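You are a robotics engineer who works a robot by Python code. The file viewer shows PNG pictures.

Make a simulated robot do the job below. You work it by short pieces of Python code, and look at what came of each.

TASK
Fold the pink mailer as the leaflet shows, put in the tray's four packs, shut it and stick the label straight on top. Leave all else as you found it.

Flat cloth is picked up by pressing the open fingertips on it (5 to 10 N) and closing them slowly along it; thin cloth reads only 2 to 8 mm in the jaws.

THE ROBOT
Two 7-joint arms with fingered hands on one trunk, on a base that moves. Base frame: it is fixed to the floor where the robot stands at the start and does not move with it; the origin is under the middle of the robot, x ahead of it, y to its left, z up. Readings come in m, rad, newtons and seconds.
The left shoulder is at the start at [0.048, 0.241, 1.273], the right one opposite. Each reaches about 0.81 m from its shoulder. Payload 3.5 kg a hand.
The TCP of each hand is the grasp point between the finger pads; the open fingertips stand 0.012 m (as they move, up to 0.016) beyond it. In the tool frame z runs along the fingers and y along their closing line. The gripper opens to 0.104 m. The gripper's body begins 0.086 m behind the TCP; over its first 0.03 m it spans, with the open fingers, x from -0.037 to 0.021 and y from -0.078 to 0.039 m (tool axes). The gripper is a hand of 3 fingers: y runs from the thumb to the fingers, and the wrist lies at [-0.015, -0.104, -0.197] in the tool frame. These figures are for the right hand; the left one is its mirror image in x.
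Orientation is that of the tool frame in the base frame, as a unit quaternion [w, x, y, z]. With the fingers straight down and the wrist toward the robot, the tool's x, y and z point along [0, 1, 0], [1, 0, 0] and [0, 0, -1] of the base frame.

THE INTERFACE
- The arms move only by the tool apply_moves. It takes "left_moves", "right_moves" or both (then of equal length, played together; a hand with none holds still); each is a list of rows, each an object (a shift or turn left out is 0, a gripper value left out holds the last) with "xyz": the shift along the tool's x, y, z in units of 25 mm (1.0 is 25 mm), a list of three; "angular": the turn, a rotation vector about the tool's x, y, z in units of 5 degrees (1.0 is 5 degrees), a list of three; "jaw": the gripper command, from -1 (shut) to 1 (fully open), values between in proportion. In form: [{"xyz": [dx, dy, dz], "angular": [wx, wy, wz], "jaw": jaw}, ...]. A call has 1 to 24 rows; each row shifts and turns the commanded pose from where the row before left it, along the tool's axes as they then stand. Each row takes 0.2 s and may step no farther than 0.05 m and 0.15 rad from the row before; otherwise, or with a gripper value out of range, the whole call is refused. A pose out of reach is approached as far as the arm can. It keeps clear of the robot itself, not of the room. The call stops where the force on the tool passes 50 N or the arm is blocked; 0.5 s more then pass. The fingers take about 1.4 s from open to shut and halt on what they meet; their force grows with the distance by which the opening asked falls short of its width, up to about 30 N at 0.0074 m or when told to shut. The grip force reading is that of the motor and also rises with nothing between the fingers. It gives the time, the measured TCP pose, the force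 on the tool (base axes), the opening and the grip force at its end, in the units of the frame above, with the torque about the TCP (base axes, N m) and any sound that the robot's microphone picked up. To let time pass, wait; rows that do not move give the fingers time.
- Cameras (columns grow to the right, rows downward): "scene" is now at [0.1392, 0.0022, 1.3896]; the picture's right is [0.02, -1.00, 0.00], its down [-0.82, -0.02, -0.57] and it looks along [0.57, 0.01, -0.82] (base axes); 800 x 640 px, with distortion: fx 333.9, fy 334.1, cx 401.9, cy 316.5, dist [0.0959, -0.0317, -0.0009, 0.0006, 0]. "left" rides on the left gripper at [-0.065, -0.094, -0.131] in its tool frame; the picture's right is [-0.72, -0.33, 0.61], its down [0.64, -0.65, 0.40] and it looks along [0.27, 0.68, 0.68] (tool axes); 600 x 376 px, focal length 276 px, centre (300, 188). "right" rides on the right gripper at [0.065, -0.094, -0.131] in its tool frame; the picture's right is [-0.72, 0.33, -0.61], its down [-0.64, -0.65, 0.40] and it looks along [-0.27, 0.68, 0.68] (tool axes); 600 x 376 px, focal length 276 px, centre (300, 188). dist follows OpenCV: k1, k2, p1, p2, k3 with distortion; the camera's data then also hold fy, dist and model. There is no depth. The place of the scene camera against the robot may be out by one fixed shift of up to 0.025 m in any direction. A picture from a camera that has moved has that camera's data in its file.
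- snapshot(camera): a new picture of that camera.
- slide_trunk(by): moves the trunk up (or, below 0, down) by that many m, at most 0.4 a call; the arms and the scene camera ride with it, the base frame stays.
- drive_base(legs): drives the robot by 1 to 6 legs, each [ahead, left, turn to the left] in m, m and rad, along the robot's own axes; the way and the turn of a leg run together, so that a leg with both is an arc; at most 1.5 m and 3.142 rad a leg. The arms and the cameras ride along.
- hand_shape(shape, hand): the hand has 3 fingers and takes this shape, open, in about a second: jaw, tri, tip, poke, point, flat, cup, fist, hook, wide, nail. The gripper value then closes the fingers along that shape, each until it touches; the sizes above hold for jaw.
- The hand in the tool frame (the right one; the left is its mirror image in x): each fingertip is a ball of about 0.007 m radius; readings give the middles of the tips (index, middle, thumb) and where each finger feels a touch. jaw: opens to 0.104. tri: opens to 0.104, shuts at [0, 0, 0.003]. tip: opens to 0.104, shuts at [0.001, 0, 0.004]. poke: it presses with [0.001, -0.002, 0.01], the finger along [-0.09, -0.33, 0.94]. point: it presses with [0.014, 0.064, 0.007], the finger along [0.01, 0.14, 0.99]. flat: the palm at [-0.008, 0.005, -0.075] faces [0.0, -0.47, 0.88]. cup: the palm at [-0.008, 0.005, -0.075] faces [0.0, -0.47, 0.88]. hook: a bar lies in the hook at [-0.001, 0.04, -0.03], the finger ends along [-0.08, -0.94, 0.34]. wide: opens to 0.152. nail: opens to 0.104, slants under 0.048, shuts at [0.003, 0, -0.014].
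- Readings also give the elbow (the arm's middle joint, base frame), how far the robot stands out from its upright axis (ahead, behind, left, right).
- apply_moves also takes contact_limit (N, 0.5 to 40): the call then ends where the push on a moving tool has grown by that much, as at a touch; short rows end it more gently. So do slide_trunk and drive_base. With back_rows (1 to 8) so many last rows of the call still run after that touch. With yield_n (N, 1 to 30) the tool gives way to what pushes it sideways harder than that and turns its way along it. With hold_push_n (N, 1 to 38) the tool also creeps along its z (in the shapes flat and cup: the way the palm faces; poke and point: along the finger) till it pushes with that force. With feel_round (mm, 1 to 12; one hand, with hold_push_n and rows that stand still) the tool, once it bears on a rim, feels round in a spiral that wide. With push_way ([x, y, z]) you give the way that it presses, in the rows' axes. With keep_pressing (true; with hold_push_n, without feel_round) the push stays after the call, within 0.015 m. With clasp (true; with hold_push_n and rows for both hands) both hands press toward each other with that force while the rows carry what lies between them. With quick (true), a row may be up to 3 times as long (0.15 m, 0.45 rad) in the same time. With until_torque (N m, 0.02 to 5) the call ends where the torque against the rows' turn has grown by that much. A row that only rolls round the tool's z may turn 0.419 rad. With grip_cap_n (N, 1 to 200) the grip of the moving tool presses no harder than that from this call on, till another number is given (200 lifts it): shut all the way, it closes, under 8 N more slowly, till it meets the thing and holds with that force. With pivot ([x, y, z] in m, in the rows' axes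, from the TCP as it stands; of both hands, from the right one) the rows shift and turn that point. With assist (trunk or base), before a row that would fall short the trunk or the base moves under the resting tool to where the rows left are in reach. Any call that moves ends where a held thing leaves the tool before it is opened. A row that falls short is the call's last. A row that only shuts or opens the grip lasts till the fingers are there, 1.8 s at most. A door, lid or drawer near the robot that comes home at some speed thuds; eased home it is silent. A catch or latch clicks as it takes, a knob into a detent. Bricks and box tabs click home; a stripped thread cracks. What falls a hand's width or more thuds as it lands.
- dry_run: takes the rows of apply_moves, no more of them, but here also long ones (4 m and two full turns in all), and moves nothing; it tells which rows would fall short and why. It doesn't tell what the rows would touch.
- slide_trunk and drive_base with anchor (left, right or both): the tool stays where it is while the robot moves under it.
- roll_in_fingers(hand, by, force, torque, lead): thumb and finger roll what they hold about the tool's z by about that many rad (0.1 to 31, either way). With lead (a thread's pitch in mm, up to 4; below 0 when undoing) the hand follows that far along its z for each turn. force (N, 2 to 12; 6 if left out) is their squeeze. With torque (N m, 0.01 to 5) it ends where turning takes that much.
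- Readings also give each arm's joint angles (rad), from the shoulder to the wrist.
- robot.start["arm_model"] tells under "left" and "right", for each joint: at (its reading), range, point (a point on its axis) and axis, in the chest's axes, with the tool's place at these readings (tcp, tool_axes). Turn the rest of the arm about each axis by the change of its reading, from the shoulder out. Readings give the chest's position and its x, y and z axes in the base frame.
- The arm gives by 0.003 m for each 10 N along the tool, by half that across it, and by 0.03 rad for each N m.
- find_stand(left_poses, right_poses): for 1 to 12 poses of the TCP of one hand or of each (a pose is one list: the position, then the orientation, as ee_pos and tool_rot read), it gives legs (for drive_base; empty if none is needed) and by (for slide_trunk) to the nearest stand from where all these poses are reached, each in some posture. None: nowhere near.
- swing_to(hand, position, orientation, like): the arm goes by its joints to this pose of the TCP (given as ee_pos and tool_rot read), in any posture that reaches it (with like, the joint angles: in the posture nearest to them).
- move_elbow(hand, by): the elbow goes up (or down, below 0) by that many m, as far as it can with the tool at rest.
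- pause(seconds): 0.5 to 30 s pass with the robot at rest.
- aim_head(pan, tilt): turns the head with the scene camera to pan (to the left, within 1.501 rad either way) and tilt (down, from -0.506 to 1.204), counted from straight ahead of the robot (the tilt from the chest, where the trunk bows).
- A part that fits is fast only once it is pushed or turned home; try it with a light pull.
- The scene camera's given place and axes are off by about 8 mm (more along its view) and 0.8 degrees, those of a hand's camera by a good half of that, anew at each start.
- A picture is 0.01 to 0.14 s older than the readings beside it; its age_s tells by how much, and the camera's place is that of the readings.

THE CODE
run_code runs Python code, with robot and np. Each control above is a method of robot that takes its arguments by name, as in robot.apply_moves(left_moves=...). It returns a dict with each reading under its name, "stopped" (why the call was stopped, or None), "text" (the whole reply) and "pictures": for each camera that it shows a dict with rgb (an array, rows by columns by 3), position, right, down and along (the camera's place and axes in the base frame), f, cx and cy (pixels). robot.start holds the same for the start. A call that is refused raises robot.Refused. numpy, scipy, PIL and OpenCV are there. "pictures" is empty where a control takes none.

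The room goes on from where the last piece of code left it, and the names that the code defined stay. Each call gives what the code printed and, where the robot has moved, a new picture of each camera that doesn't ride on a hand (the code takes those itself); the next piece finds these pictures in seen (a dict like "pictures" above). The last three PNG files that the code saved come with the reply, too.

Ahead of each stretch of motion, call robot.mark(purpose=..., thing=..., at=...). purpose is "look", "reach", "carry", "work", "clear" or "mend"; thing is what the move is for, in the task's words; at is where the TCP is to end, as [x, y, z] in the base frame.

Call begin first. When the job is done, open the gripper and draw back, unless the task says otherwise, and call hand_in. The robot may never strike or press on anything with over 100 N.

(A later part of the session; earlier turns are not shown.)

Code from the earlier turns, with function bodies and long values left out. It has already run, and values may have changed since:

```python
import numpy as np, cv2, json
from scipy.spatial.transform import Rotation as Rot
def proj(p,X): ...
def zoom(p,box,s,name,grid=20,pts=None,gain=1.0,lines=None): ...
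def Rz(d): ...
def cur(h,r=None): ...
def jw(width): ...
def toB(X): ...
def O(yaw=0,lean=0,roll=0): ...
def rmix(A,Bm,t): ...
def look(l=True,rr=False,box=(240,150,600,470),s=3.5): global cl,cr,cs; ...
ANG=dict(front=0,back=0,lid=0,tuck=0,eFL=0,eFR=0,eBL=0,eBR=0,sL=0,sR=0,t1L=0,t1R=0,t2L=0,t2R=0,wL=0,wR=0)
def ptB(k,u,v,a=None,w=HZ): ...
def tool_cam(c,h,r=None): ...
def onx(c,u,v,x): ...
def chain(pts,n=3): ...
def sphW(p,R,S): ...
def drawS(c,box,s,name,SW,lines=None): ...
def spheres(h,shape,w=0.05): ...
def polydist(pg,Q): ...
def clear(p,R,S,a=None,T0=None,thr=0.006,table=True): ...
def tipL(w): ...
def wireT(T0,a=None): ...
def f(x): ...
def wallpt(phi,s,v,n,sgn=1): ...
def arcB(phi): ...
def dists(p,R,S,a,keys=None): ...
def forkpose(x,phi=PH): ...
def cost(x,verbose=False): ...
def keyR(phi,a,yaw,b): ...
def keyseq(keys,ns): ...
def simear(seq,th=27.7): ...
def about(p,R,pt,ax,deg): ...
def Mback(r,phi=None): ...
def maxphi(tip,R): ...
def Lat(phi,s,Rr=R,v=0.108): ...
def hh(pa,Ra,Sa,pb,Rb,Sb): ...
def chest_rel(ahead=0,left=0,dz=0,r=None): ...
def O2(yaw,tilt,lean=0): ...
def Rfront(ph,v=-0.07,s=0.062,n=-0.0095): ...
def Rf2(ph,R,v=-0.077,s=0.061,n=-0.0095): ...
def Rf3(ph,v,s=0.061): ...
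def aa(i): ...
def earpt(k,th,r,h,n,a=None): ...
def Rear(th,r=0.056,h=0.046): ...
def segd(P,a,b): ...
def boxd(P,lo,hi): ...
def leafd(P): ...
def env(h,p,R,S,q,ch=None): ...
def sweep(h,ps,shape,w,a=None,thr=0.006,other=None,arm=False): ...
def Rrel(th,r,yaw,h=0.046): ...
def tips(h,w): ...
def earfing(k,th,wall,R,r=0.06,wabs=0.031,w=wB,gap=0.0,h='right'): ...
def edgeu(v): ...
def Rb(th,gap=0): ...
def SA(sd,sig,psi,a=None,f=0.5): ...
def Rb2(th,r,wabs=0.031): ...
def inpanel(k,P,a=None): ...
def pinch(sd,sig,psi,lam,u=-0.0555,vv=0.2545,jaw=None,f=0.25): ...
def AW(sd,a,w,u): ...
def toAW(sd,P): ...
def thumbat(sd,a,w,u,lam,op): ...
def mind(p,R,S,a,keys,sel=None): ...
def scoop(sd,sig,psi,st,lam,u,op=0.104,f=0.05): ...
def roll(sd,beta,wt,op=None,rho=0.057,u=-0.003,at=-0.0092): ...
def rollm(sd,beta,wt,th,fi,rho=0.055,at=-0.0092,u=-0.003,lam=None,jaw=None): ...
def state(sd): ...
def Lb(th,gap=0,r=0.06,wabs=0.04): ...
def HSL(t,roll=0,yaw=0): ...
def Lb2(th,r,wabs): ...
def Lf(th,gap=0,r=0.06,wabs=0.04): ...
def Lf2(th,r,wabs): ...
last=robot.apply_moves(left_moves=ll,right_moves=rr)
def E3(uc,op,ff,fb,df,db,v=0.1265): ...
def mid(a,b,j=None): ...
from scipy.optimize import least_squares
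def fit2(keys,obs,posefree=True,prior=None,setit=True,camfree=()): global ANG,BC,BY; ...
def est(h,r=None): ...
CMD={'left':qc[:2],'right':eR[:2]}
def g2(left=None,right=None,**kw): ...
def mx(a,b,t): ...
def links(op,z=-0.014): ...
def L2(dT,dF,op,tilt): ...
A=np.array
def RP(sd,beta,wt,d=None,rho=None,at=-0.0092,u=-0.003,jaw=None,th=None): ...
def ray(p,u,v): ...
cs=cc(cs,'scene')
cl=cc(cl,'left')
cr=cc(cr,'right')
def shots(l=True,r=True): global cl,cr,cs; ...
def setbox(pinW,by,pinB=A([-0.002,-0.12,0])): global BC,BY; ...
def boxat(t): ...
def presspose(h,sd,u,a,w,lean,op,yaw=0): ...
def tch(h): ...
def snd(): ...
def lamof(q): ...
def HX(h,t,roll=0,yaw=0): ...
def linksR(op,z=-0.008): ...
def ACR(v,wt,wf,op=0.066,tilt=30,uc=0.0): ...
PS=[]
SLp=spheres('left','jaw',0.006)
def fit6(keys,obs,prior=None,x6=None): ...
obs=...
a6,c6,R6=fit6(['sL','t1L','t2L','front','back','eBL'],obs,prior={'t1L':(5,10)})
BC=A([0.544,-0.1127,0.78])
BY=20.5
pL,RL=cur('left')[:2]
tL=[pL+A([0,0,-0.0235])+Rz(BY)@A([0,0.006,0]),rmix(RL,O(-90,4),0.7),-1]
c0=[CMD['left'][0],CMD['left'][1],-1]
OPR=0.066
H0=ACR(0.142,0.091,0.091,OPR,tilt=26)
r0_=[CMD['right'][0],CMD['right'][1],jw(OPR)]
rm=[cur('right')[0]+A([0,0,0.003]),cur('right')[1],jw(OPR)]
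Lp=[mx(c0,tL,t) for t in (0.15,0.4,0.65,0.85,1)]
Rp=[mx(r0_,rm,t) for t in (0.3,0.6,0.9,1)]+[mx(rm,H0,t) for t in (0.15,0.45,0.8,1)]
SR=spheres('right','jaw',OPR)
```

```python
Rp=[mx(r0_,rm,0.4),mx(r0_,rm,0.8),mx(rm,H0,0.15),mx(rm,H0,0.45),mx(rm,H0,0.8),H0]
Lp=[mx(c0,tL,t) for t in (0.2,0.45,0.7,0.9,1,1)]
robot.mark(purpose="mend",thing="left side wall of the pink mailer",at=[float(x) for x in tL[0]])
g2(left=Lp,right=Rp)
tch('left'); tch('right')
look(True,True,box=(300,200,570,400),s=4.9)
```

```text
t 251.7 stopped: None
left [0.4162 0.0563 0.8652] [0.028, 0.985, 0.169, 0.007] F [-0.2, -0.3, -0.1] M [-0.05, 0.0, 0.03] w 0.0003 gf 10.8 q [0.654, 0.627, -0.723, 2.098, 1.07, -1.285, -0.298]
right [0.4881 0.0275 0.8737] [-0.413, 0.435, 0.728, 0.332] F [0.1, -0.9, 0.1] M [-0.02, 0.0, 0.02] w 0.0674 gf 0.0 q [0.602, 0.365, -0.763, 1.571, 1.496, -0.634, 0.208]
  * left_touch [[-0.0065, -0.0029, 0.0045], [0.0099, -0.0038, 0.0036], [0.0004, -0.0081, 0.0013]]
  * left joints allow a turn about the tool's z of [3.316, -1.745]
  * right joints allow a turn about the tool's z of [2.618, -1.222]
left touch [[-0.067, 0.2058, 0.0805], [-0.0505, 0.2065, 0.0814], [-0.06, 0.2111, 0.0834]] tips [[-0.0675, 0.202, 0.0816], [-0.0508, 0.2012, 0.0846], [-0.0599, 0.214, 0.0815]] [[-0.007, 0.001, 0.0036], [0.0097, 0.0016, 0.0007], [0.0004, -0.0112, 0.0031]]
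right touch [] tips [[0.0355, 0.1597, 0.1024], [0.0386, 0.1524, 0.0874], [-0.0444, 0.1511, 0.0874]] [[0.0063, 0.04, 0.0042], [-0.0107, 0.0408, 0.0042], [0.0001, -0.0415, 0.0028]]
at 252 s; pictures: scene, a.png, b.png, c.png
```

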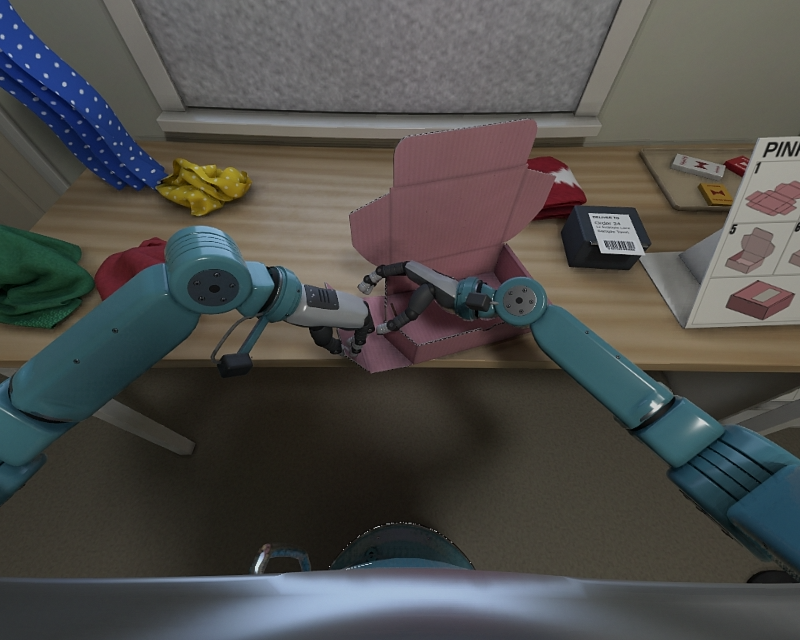

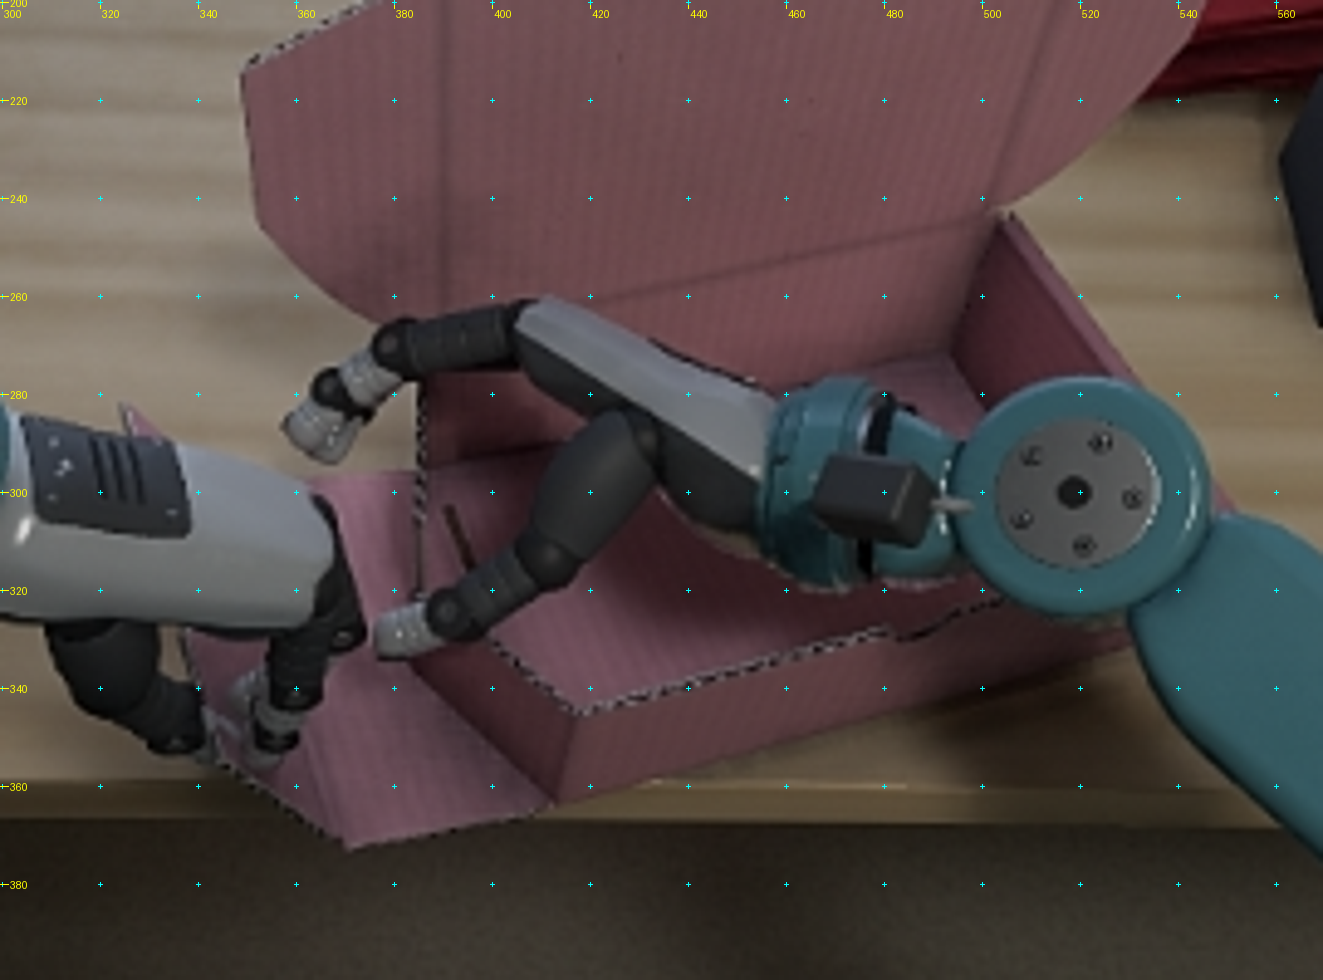

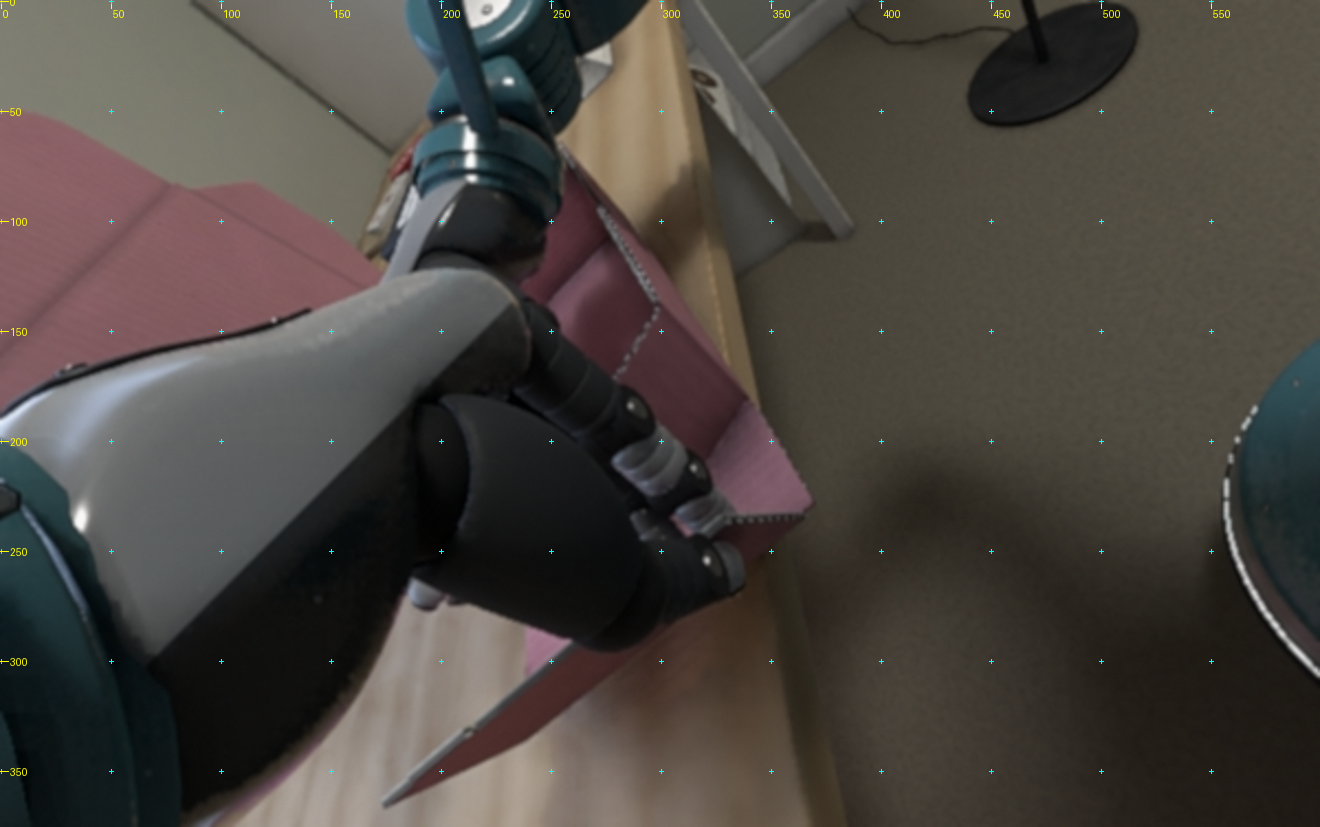

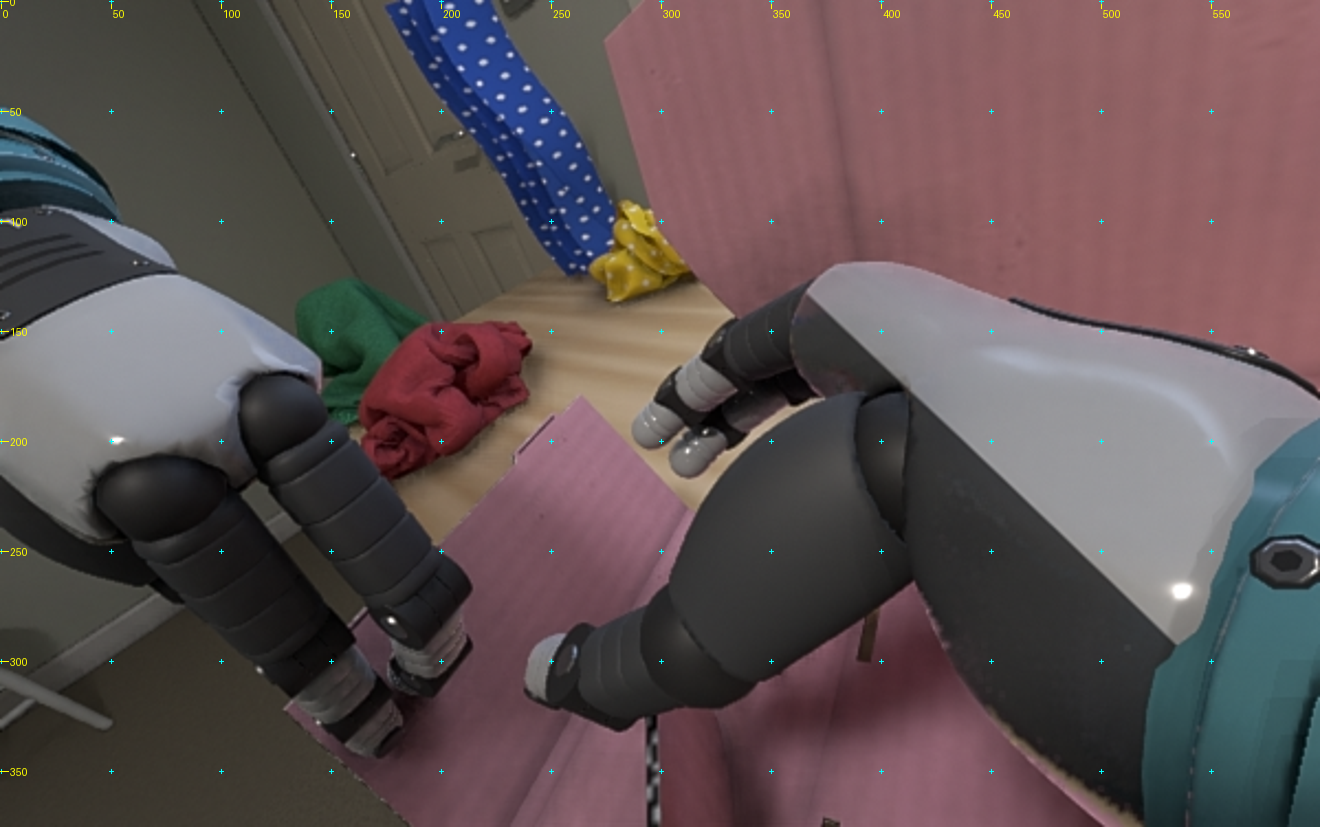

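```python
obs=[(cs,'front',-0.1525,0.1193,417,345),(cs,'floor',-0.08,0.121,413,363.5),(cs,'sL',-0.08,0.1955,370.5,372.5),(cs,'back',0.1505,-0.1193,505,243.5),(cs,'floor',0.0772,-0.1145,494,272),(cs,'floor',0.0772,0.1193,387.5,293),(cs,'t2L',0.0737,0.273,324.5,282),(cs,'floor',-0.042,0.1167,400,338) if False else (cs,'lid',0.1505,-0.111,501,243),
(cl,'t2L',0.0737,0.273,175,366),(cl,'t2L',0.077,0.2025,239,336),(cl,'t2L',-0.077,0.2025,365,235),(cl,'sL',-0.08,0.1955,370,228),(cl,'floor',-0.08,0.121,341,181),(cl,'front',-0.1525,0.1193,299,138),(cr,'t2L',0.0737,0.273,264,180),(cr,'t2L',-0.0737,0.273,129,322),(cs,'eBL',0.145,0.17,385,300),(cs,'eFL',-0.082,0.194,383,336)]
a6,c6,R6=fit6(['sL','t1L','t2L','front','back','eBL','eFL'],obs,prior={'t1L':(5,10),'back':(86,1)})
for u,v in ((-0.08,0.123),(0.08,0.123),(-0.08,-0.123),(0.08,-0.123)): print((c6+R6@A([u,v,0])).round(4))
fit2(['sL','t1L','t2L','front','back','eBL','eFL'],obs,prior={'t1L':(5,10),'back':(86,1)})
tch('left'); print(inpanel('t2L',toB(cur('left')[0])) if False else '')
for k,sg in (('eFL',-1),('eBL',1)):
    print(k,[ptB(k,sg*u,v,None,0.0015).round(4) for u,v in ((0.145,0.17),(0.134,0.194),(0.082,0.194))])
tch('right'); print([round(float(edgeu(v)),4) for v in (-0.12,0,0.12,0.25)])
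```

```text
{'sL': 13.5, 't1L': 19.9, 't2L': 33.0, 'front': 85.5, 'back': 90.1, 'eBL': 71.2, 'eFL': 61.8} [ 0.5461 -0.1242  0.787  20.5444  0.3895  0.8212] res [ 0.2 -0.2 -0.3  1.3  0.7 -0.4  0.5 -0.6  0.  -1.6 -0.2  3.3  0.9 -1.4  0.5  0.9 -0.5  1.  -0.3  0.5  2.5 -1.2 -0.7 -0.6  1.9  0.7  0.1  0.1  0.5
  0.2  0.6  0.1  0.2 -5.7 -0.3 -0.3  1.5  4.1]
[ 0.4281 -0.0371  0.7894]
[0.5779 0.019  0.7883]
[ 0.5144 -0.2675  0.7858]
[ 0.6642 -0.2113  0.7847]
{'sL': np.float64(20.8), 't1L': np.float64(15.6), 't2L': np.float64(28.5), 'front': np.float64(86.0), 'back': np.float64(89.1), 'eBL': np.float64(72.1), 'eFL': np.float64(63.8)} [ 0.5484 -0.1238  0.78  ] 20.86 res [-0.6  1.9 -0.3  2.8  2.5 -1.1 -1.6  0.2 -1.2 -0.9 -0.4  5.3  1.  -1.  -1.5  1.7  1.1  1.3 -1.2 -1.7  0.3 -3.1 -2.8 -2.1  5.2  5.1  5.5  7.3  1.3
  1.3  4.7  2.4  0.  -3.7  0.8  1.   1.1  3.1]
left touch [[-0.0658, 0.2182, 0.0805], [-0.0494, 0.2187, 0.0814], [-0.0588, 0.2234, 0.0834]] tips [[-0.0664, 0.2143, 0.0816], [-0.0497, 0.2135, 0.0846], [-0.0587, 0.2264, 0.0815]] [[-0.007, 0.001, 0.0036], [0.0097, 0.0016, 0.0007], [0.0004, -0.0112, 0.0031]]

eFL [array([-0.0381,  0.1422,  0.0713]), array([-0.0159,  0.1528,  0.0618]), array([-0.0123,  0.1528,  0.0099])]
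eBL [array([0.0316, 0.1353, 0.069 ]), array([0.0086, 0.1427, 0.0584]), array([0.0078, 0.1427, 0.0064])]
right touch [] tips [[0.0364, 0.1714, 0.1024], [0.0394, 0.1641, 0.0874], [-0.0436, 0.1633, 0.0874]] [[0.0063, 0.04, 0.0042], [-0.0107, 0.0408, 0.0042], [0.0001, -0.0415, 0.0028]]
[-0.1456, -0.1056, -0.0655, -0.0221]
at 252 s; pictures: none, as the robot has not moved
```

```python
BC=A([0.5465,-0.124,0.78]); BY=20.6; ANG.update(sL=14,t1L=10,t2L=43,front=85.5,back=86.5,eFL=62,eBL=71)
r0_=[CMD['right'][0],CMD['right'][1],jw(OPR)]
F1=ACR(0.141,0.0795,0.0795,OPR,tilt=26); F2=ACR(0.122,0.0755,0.076,OPR,tilt=25); F3=ACR(0.106,0.073,0.074,OPR,tilt=25); F4=ACR(0.105,0.061,0.063,OPR,tilt=25)
Rp=[mx(r0_,F1,0.5),F1,mx(F1,F2,0.5),F2,mx(F2,F3,0.5),F3,mx(F3,F4,0.4),mx(F3,F4,0.8),F4,F4,F4]
c0=[CMD['left'][0],CMD['left'][1],-1]; tL=[c0[0]+A([0,0,-0.008]),c0[1],-1]
sweep('right',[F1,F3,ACR(0.105,0.075,0.075,OPR,tilt=25)],'jaw',OPR,dict(ANG,eFL=100,eBL=100),0.012,arm=True)
robot.mark(purpose="mend",thing="left ears of the pink mailer",at=[float(x) for x in F3[0]])
g2(left=[mx(c0,tL,0.5),tL],right=Rp)
tch('left'); tch('right')
look(True,True,box=(300,200,570,400),s=4.9)
```

```text
0 [-0.002  0.151  0.081] eFL:t4_[9] eBL:m5_[11]  |  q4 1.53 q6 -0.66
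1 [-0.002  0.116  0.075] front:wrist_[8] eFL:t0_[-5] eBL:m1+[-7]  |  q4 1.47 q6 -0.73
2 [-0.002  0.115  0.077] front:wrist_[11] eFL:t0_[-6] eBL:m1+[-5]  |  q4 1.47 q6 -0.73
t 254.4 stopped: None
left [0.4166 0.0586 0.8584] [0.028, 0.985, 0.168, 0.008] F [0.8, -0.6, -0.8] M [-0.05, 0.02, -0.01] w 0.0014 gf 11.0 q [0.641, 0.627, -0.73, 2.082, 1.061, -1.265, -0.316]
right [ 0.5076 -0.0189  0.8559] [-0.411, 0.428, 0.728, 0.344] F [3.2, 0.0, 22.1] M [-0.37, 0.09, 0.09] w 0.0646 gf 0.0 q [0.569, 0.386, -0.648, 1.445, 1.717, -0.73, -0.08]
  * left_mean force [0.97, -0.03, -1.17]
  * left_touch [[-0.0049, -0.002, 0.005], [0.0114, -0.0032, 0.0032], [0.0002, -0.0074, 0.0002]]
  * right_mean force [1.81, -0.51, 19.87]
  * right_touch [None, [-0.0152, 0.0487, -0.0058], [-0.0039, -0.0472, -0.0127]]
  * left joints allow a turn about the tool's z of [3.316, -1.745]
  * right joints allow a turn about the tool's z of [2.618, -1.047]
left touch [[-0.0622, 0.2184, 0.0733], [-0.0459, 0.2194, 0.0751], [-0.057, 0.224, 0.0778]] tips [[-0.0622, 0.2145, 0.0757], [-0.0461, 0.2144, 0.0771], [-0.0567, 0.2276, 0.0747]] [[-0.0048, 0.0021, 0.0028], [0.0113, 0.0019, 0.0015], [0.0004, -0.0112, 0.0031]]
right touch [None, [0.051, 0.103, 0.0721], [-0.0456, 0.0964, 0.0708]] tips [[0.0391, 0.1207, 0.0857], [0.0413, 0.1122, 0.0706], [-0.0387, 0.1137, 0.0713]] [[0.0063, 0.04, 0.0042], [-0.0111, 0.0394, 0.003], [0.0028, -0.0394, 0.0028]]
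at 255 s; pictures: scene, a.png, b.png, c.png
```

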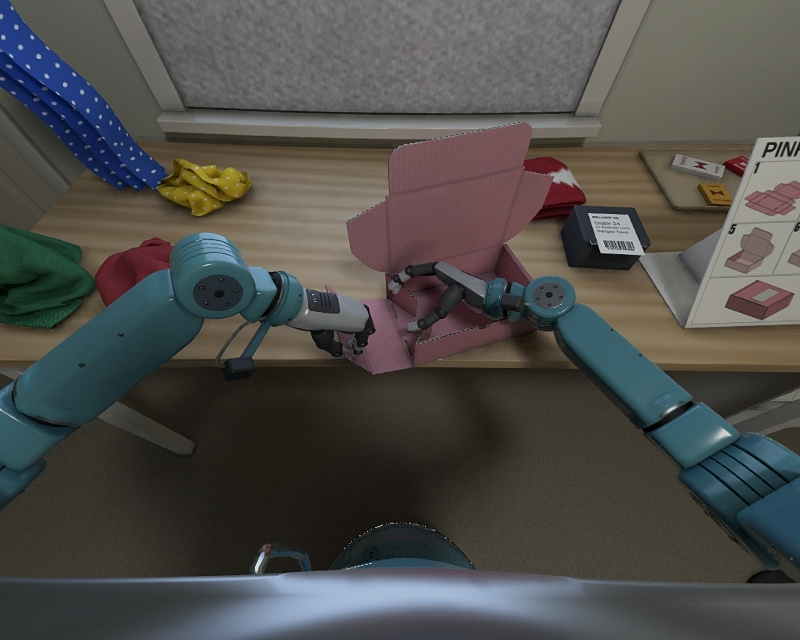

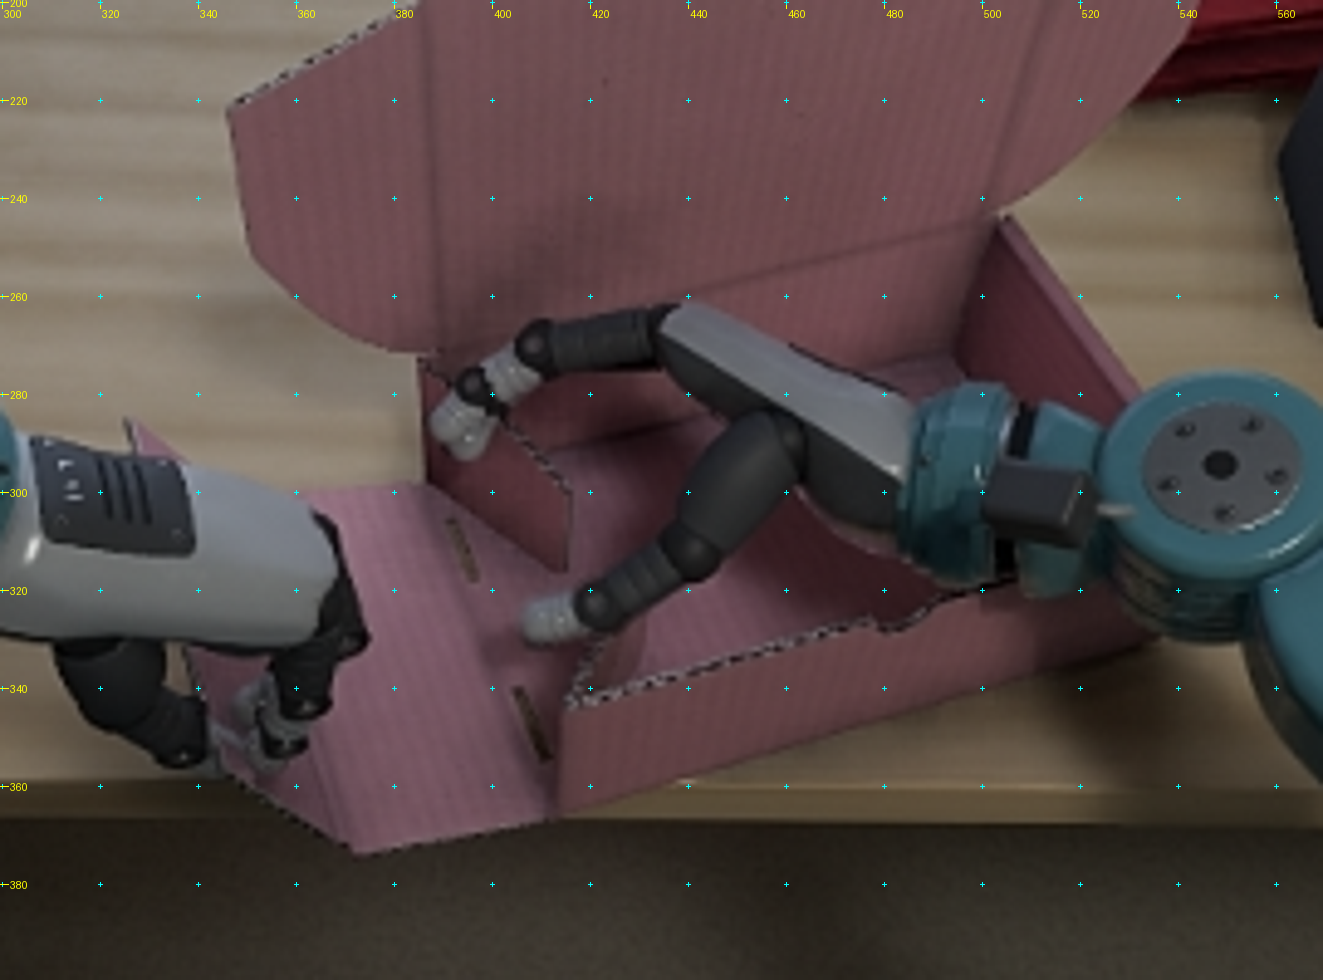

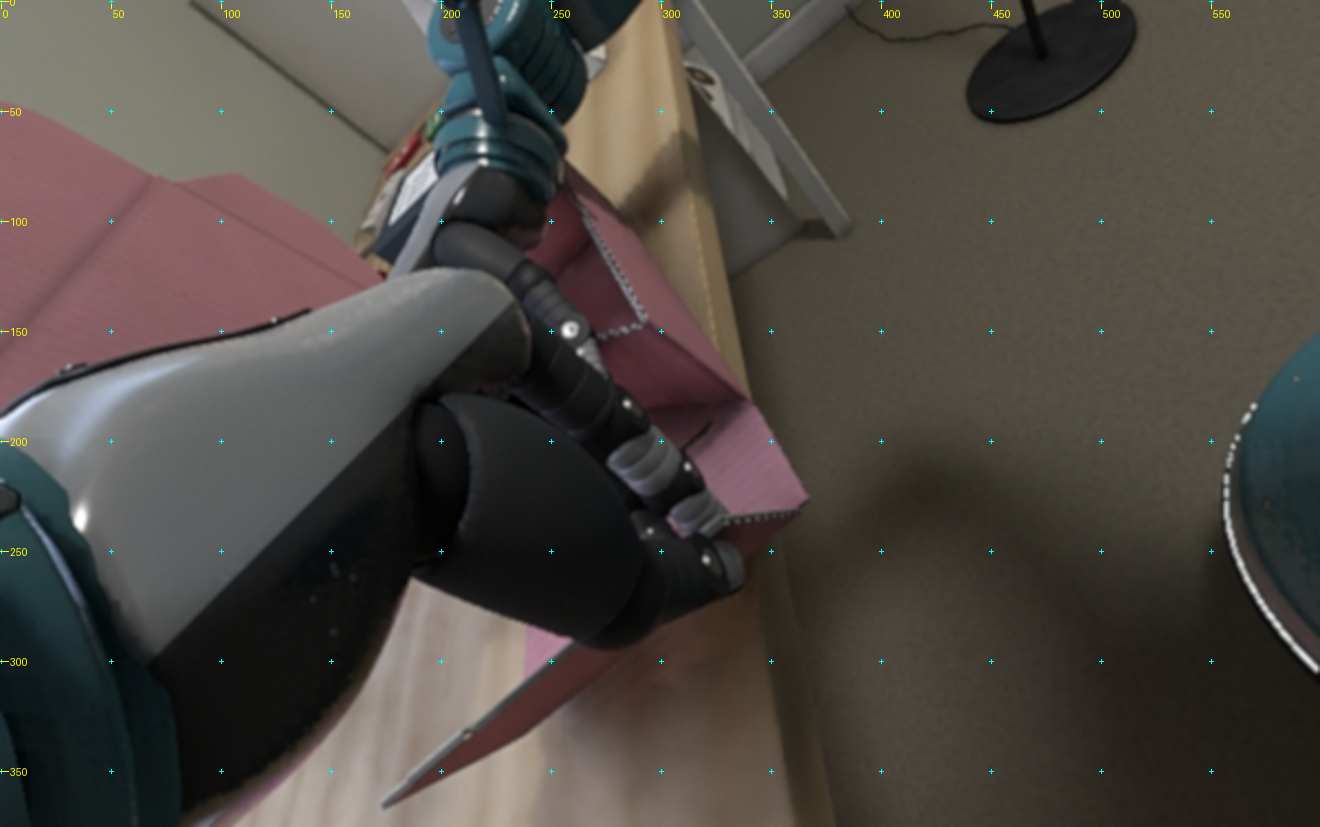

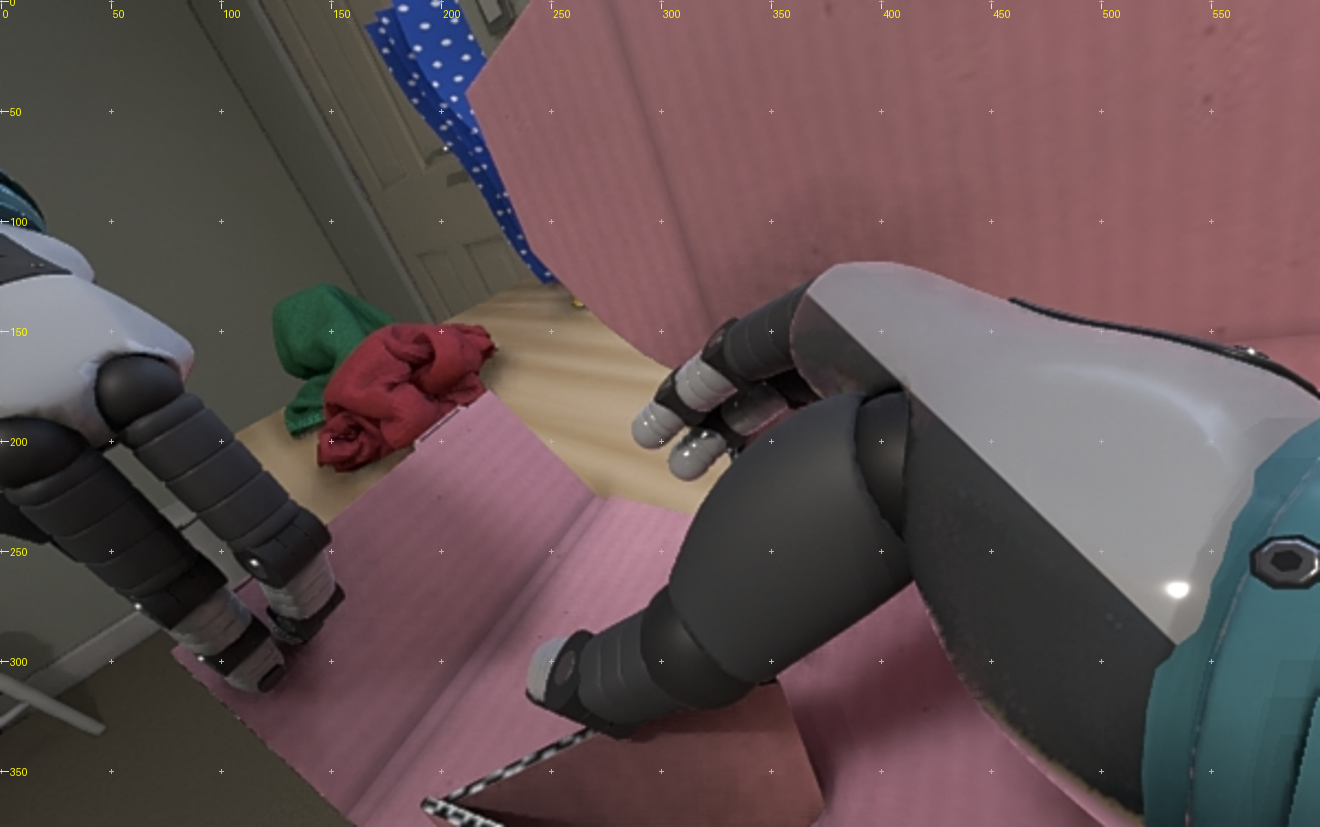

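```python
obs=[(cs,'front',-0.1525,0.1193,415.5,343.5),(cs,'floor',-0.08,0.121,413,366.5),(cs,'sL',-0.08,0.1955,372.5,374),(cs,'back',0.1505,-0.1193,504.5,244),(cs,'floor',0.0772,-0.1145,494.5,272),(cs,'floor',0.0772,0.1193,387,298),(cs,'t2L',0.0737,0.273,325.5,285.5),(cs,'back',0.1505,0.1193,385.5,272.5),
(cl,'t2L',0.0737,0.273,174,367),(cl,'t2L',0.077,0.2025,239,334),(cl,'t2L',-0.077,0.2025,363,233),(cl,'sL',-0.08,0.1955,368,227),(cl,'floor',-0.08,0.121,341,180),(cl,'front',-0.1525,0.1193,294,145),(cr,'t2L',0.0737,0.273,222,177),(cr,'t2L',-0.0737,0.273,77,296),(cr,'t2L',0.077,0.2025,271,225),(cr,'front',-0.1525,0.1193,193,365),(cs,'eBL',0.134,0.194,416,300)]
ANG.update(eBL=115,eFL=118)
fit2(['sL','t1L','t2L','front','back','eBL'],obs,prior={'t1L':(5,10)})
pL,RL=cur('left')[:2]
mid_=toB(pL+RL@A([0,-0.0045,0.003]))
h2=ptB('t2L',0,0.2025,None,0.0015); e2=ptB('t2L',0,0.273,None,0.0015); d=(e2-h2)/np.linalg.norm(e2-h2)
rho=(mid_-h2)@d; print('pinch',mid_,'rho',rho,'off',np.cross(d,mid_-h2)[0])
```

```text
{'sL': np.float64(15.1), 't1L': np.float64(17.9), 't2L': np.float64(32.1), 'front': np.float64(91.6), 'back': np.float64(87.9), 'eBL': np.float64(118.6)} [ 0.5465 -0.125   0.78  ] 20.52 res [-0.5  0.1 -0.2  0.3 -0.4 -0.1 -0.6  0.1 -0.8 -0.1  0.7  0.7  0.1 -1.3  0.5 -0.1 -0.7  0.1 -2.7  0.   1.9 -1.1 -1.4 -1.5  0.5  0.9 -2.2 -1.1  0.6
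  1.6  1.7  2.  -0.4  0.2 -2.3 -1.3  0.1  0.1  1.3]
pinch [-0.0572  0.2218  0.0751] rho 0.055437347286635526 off 0.0009941851637675393
at 255 s; pictures: none, as the robot has not moved
```

```python
def pinL(s_,p_,l_):
    q,a=pinch('L',s_,p_,l_,u=-0.057,vv=0.258,f=0.35)
    return [q[0]-q[1]@A([0,-0.0045,0]),q[1],-1],dict(a,eFL=118,eBL=118)
print(pinL(15.1,50,4)[0][0]-CMD['left'][0])
seq=[(19,53,4),(25,56,4),(32,58,4),(39,58,3),(46,58,3),(52,57,2),(57,56,2),(59,55,2)]
PS=[pinL(*s_)[0] for s_ in seq]
pR,RR=cur('right')[:2]
for s_,q in zip(seq,PS): print(s_,hh(q[0],q[1],SLp,pR,RR,SR),clear(pR,RR,SR,pinL(*s_)[1],thr=0.012))
robot.mark(purpose="work",thing="left side wall of the pink mailer",at=[float(x) for x in PS[-1][0]])
g2(left=PS,grip_cap_n=15)
tch('left'); tch('right')
look(True,True,box=(300,200,570,400),s=4.9)
```

```text
[-0.0008  0.0005 -0.    ]
(19, 53, 4) m4-t0 65 front:flange+[10] eFL:t1_[-2] eBL:m2_[-2]
(25, 56, 4) m3-t0 60 front:flange+[10] eFL:t1_[-2] eBL:m2_[-2]
(32, 58, 4) m2-t0 55 front:flange+[10] eFL:t1_[-2] eBL:m2_[-2]
(39, 58, 3) m0-t0 50 front:flange+[10] eFL:t1_[-2] eBL:m2_[-2]
(46, 58, 3) m0-t0 45 front:flange+[10] eFL:t1_[-2] eBL:m2_[-2]
(52, 57, 2) m0-t1 43 front:flange+[10] eFL:t1_[-2] eBL:m2_[-2]
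(57, 56, 2) m0-t2 40 front:flange+[10] eFL:t1_[-2] eBL:m2_[-2]
(59, 55, 2) m0-t2 39 front:flange+[10] eFL:t1_[-2] eBL:m2_[-2]
t 257.1 stopped: None
left [ 0.4462 -0.0178  0.9074] [0.017, 0.984, 0.177, 0.006] F [0.3, 2.0, 2.4] M [0.1, 0.01, -0.05] w 0.0008 gf 14.7 q [0.866, 0.367, -0.822, 1.965, 0.974, -1.424, -0.136]
  * left_touch [[-0.0051, -0.0028, 0.0021], [0.0122, -0.0012, -0.0003], [-0.0005, -0.0061, 0.0034]]
  * right_touch [None, [-0.0162, 0.0492, -0.0067], [-0.0058, -0.0492, -0.0162]]
  * left joints allow a turn about the tool's z of [3.142, -1.222]
left touch [[-0.0614, 0.1383, 0.1252], [-0.0441, 0.1368, 0.1277], [-0.0568, 0.1415, 0.1238]] tips [[-0.0605, 0.1331, 0.123], [-0.0452, 0.133, 0.1254], [-0.0567, 0.1447, 0.1253]] [[-0.0042, 0.0023, 0.0045], [0.0111, 0.0025, 0.0022], [-0.0004, -0.0092, 0.0018]]
right touch [None, [0.0514, 0.1028, 0.0715], [-0.0475, 0.0929, 0.0705]] tips [[0.0389, 0.1217, 0.0855], [0.042, 0.1141, 0.0693], [-0.0395, 0.1139, 0.068]] [[0.0063, 0.04, 0.0042], [-0.0119, 0.0403, 0.0043], [-0.0004, -0.0404, 0.0039]]
at 257 s; pictures: scene, a.png, b.png, c.png
```

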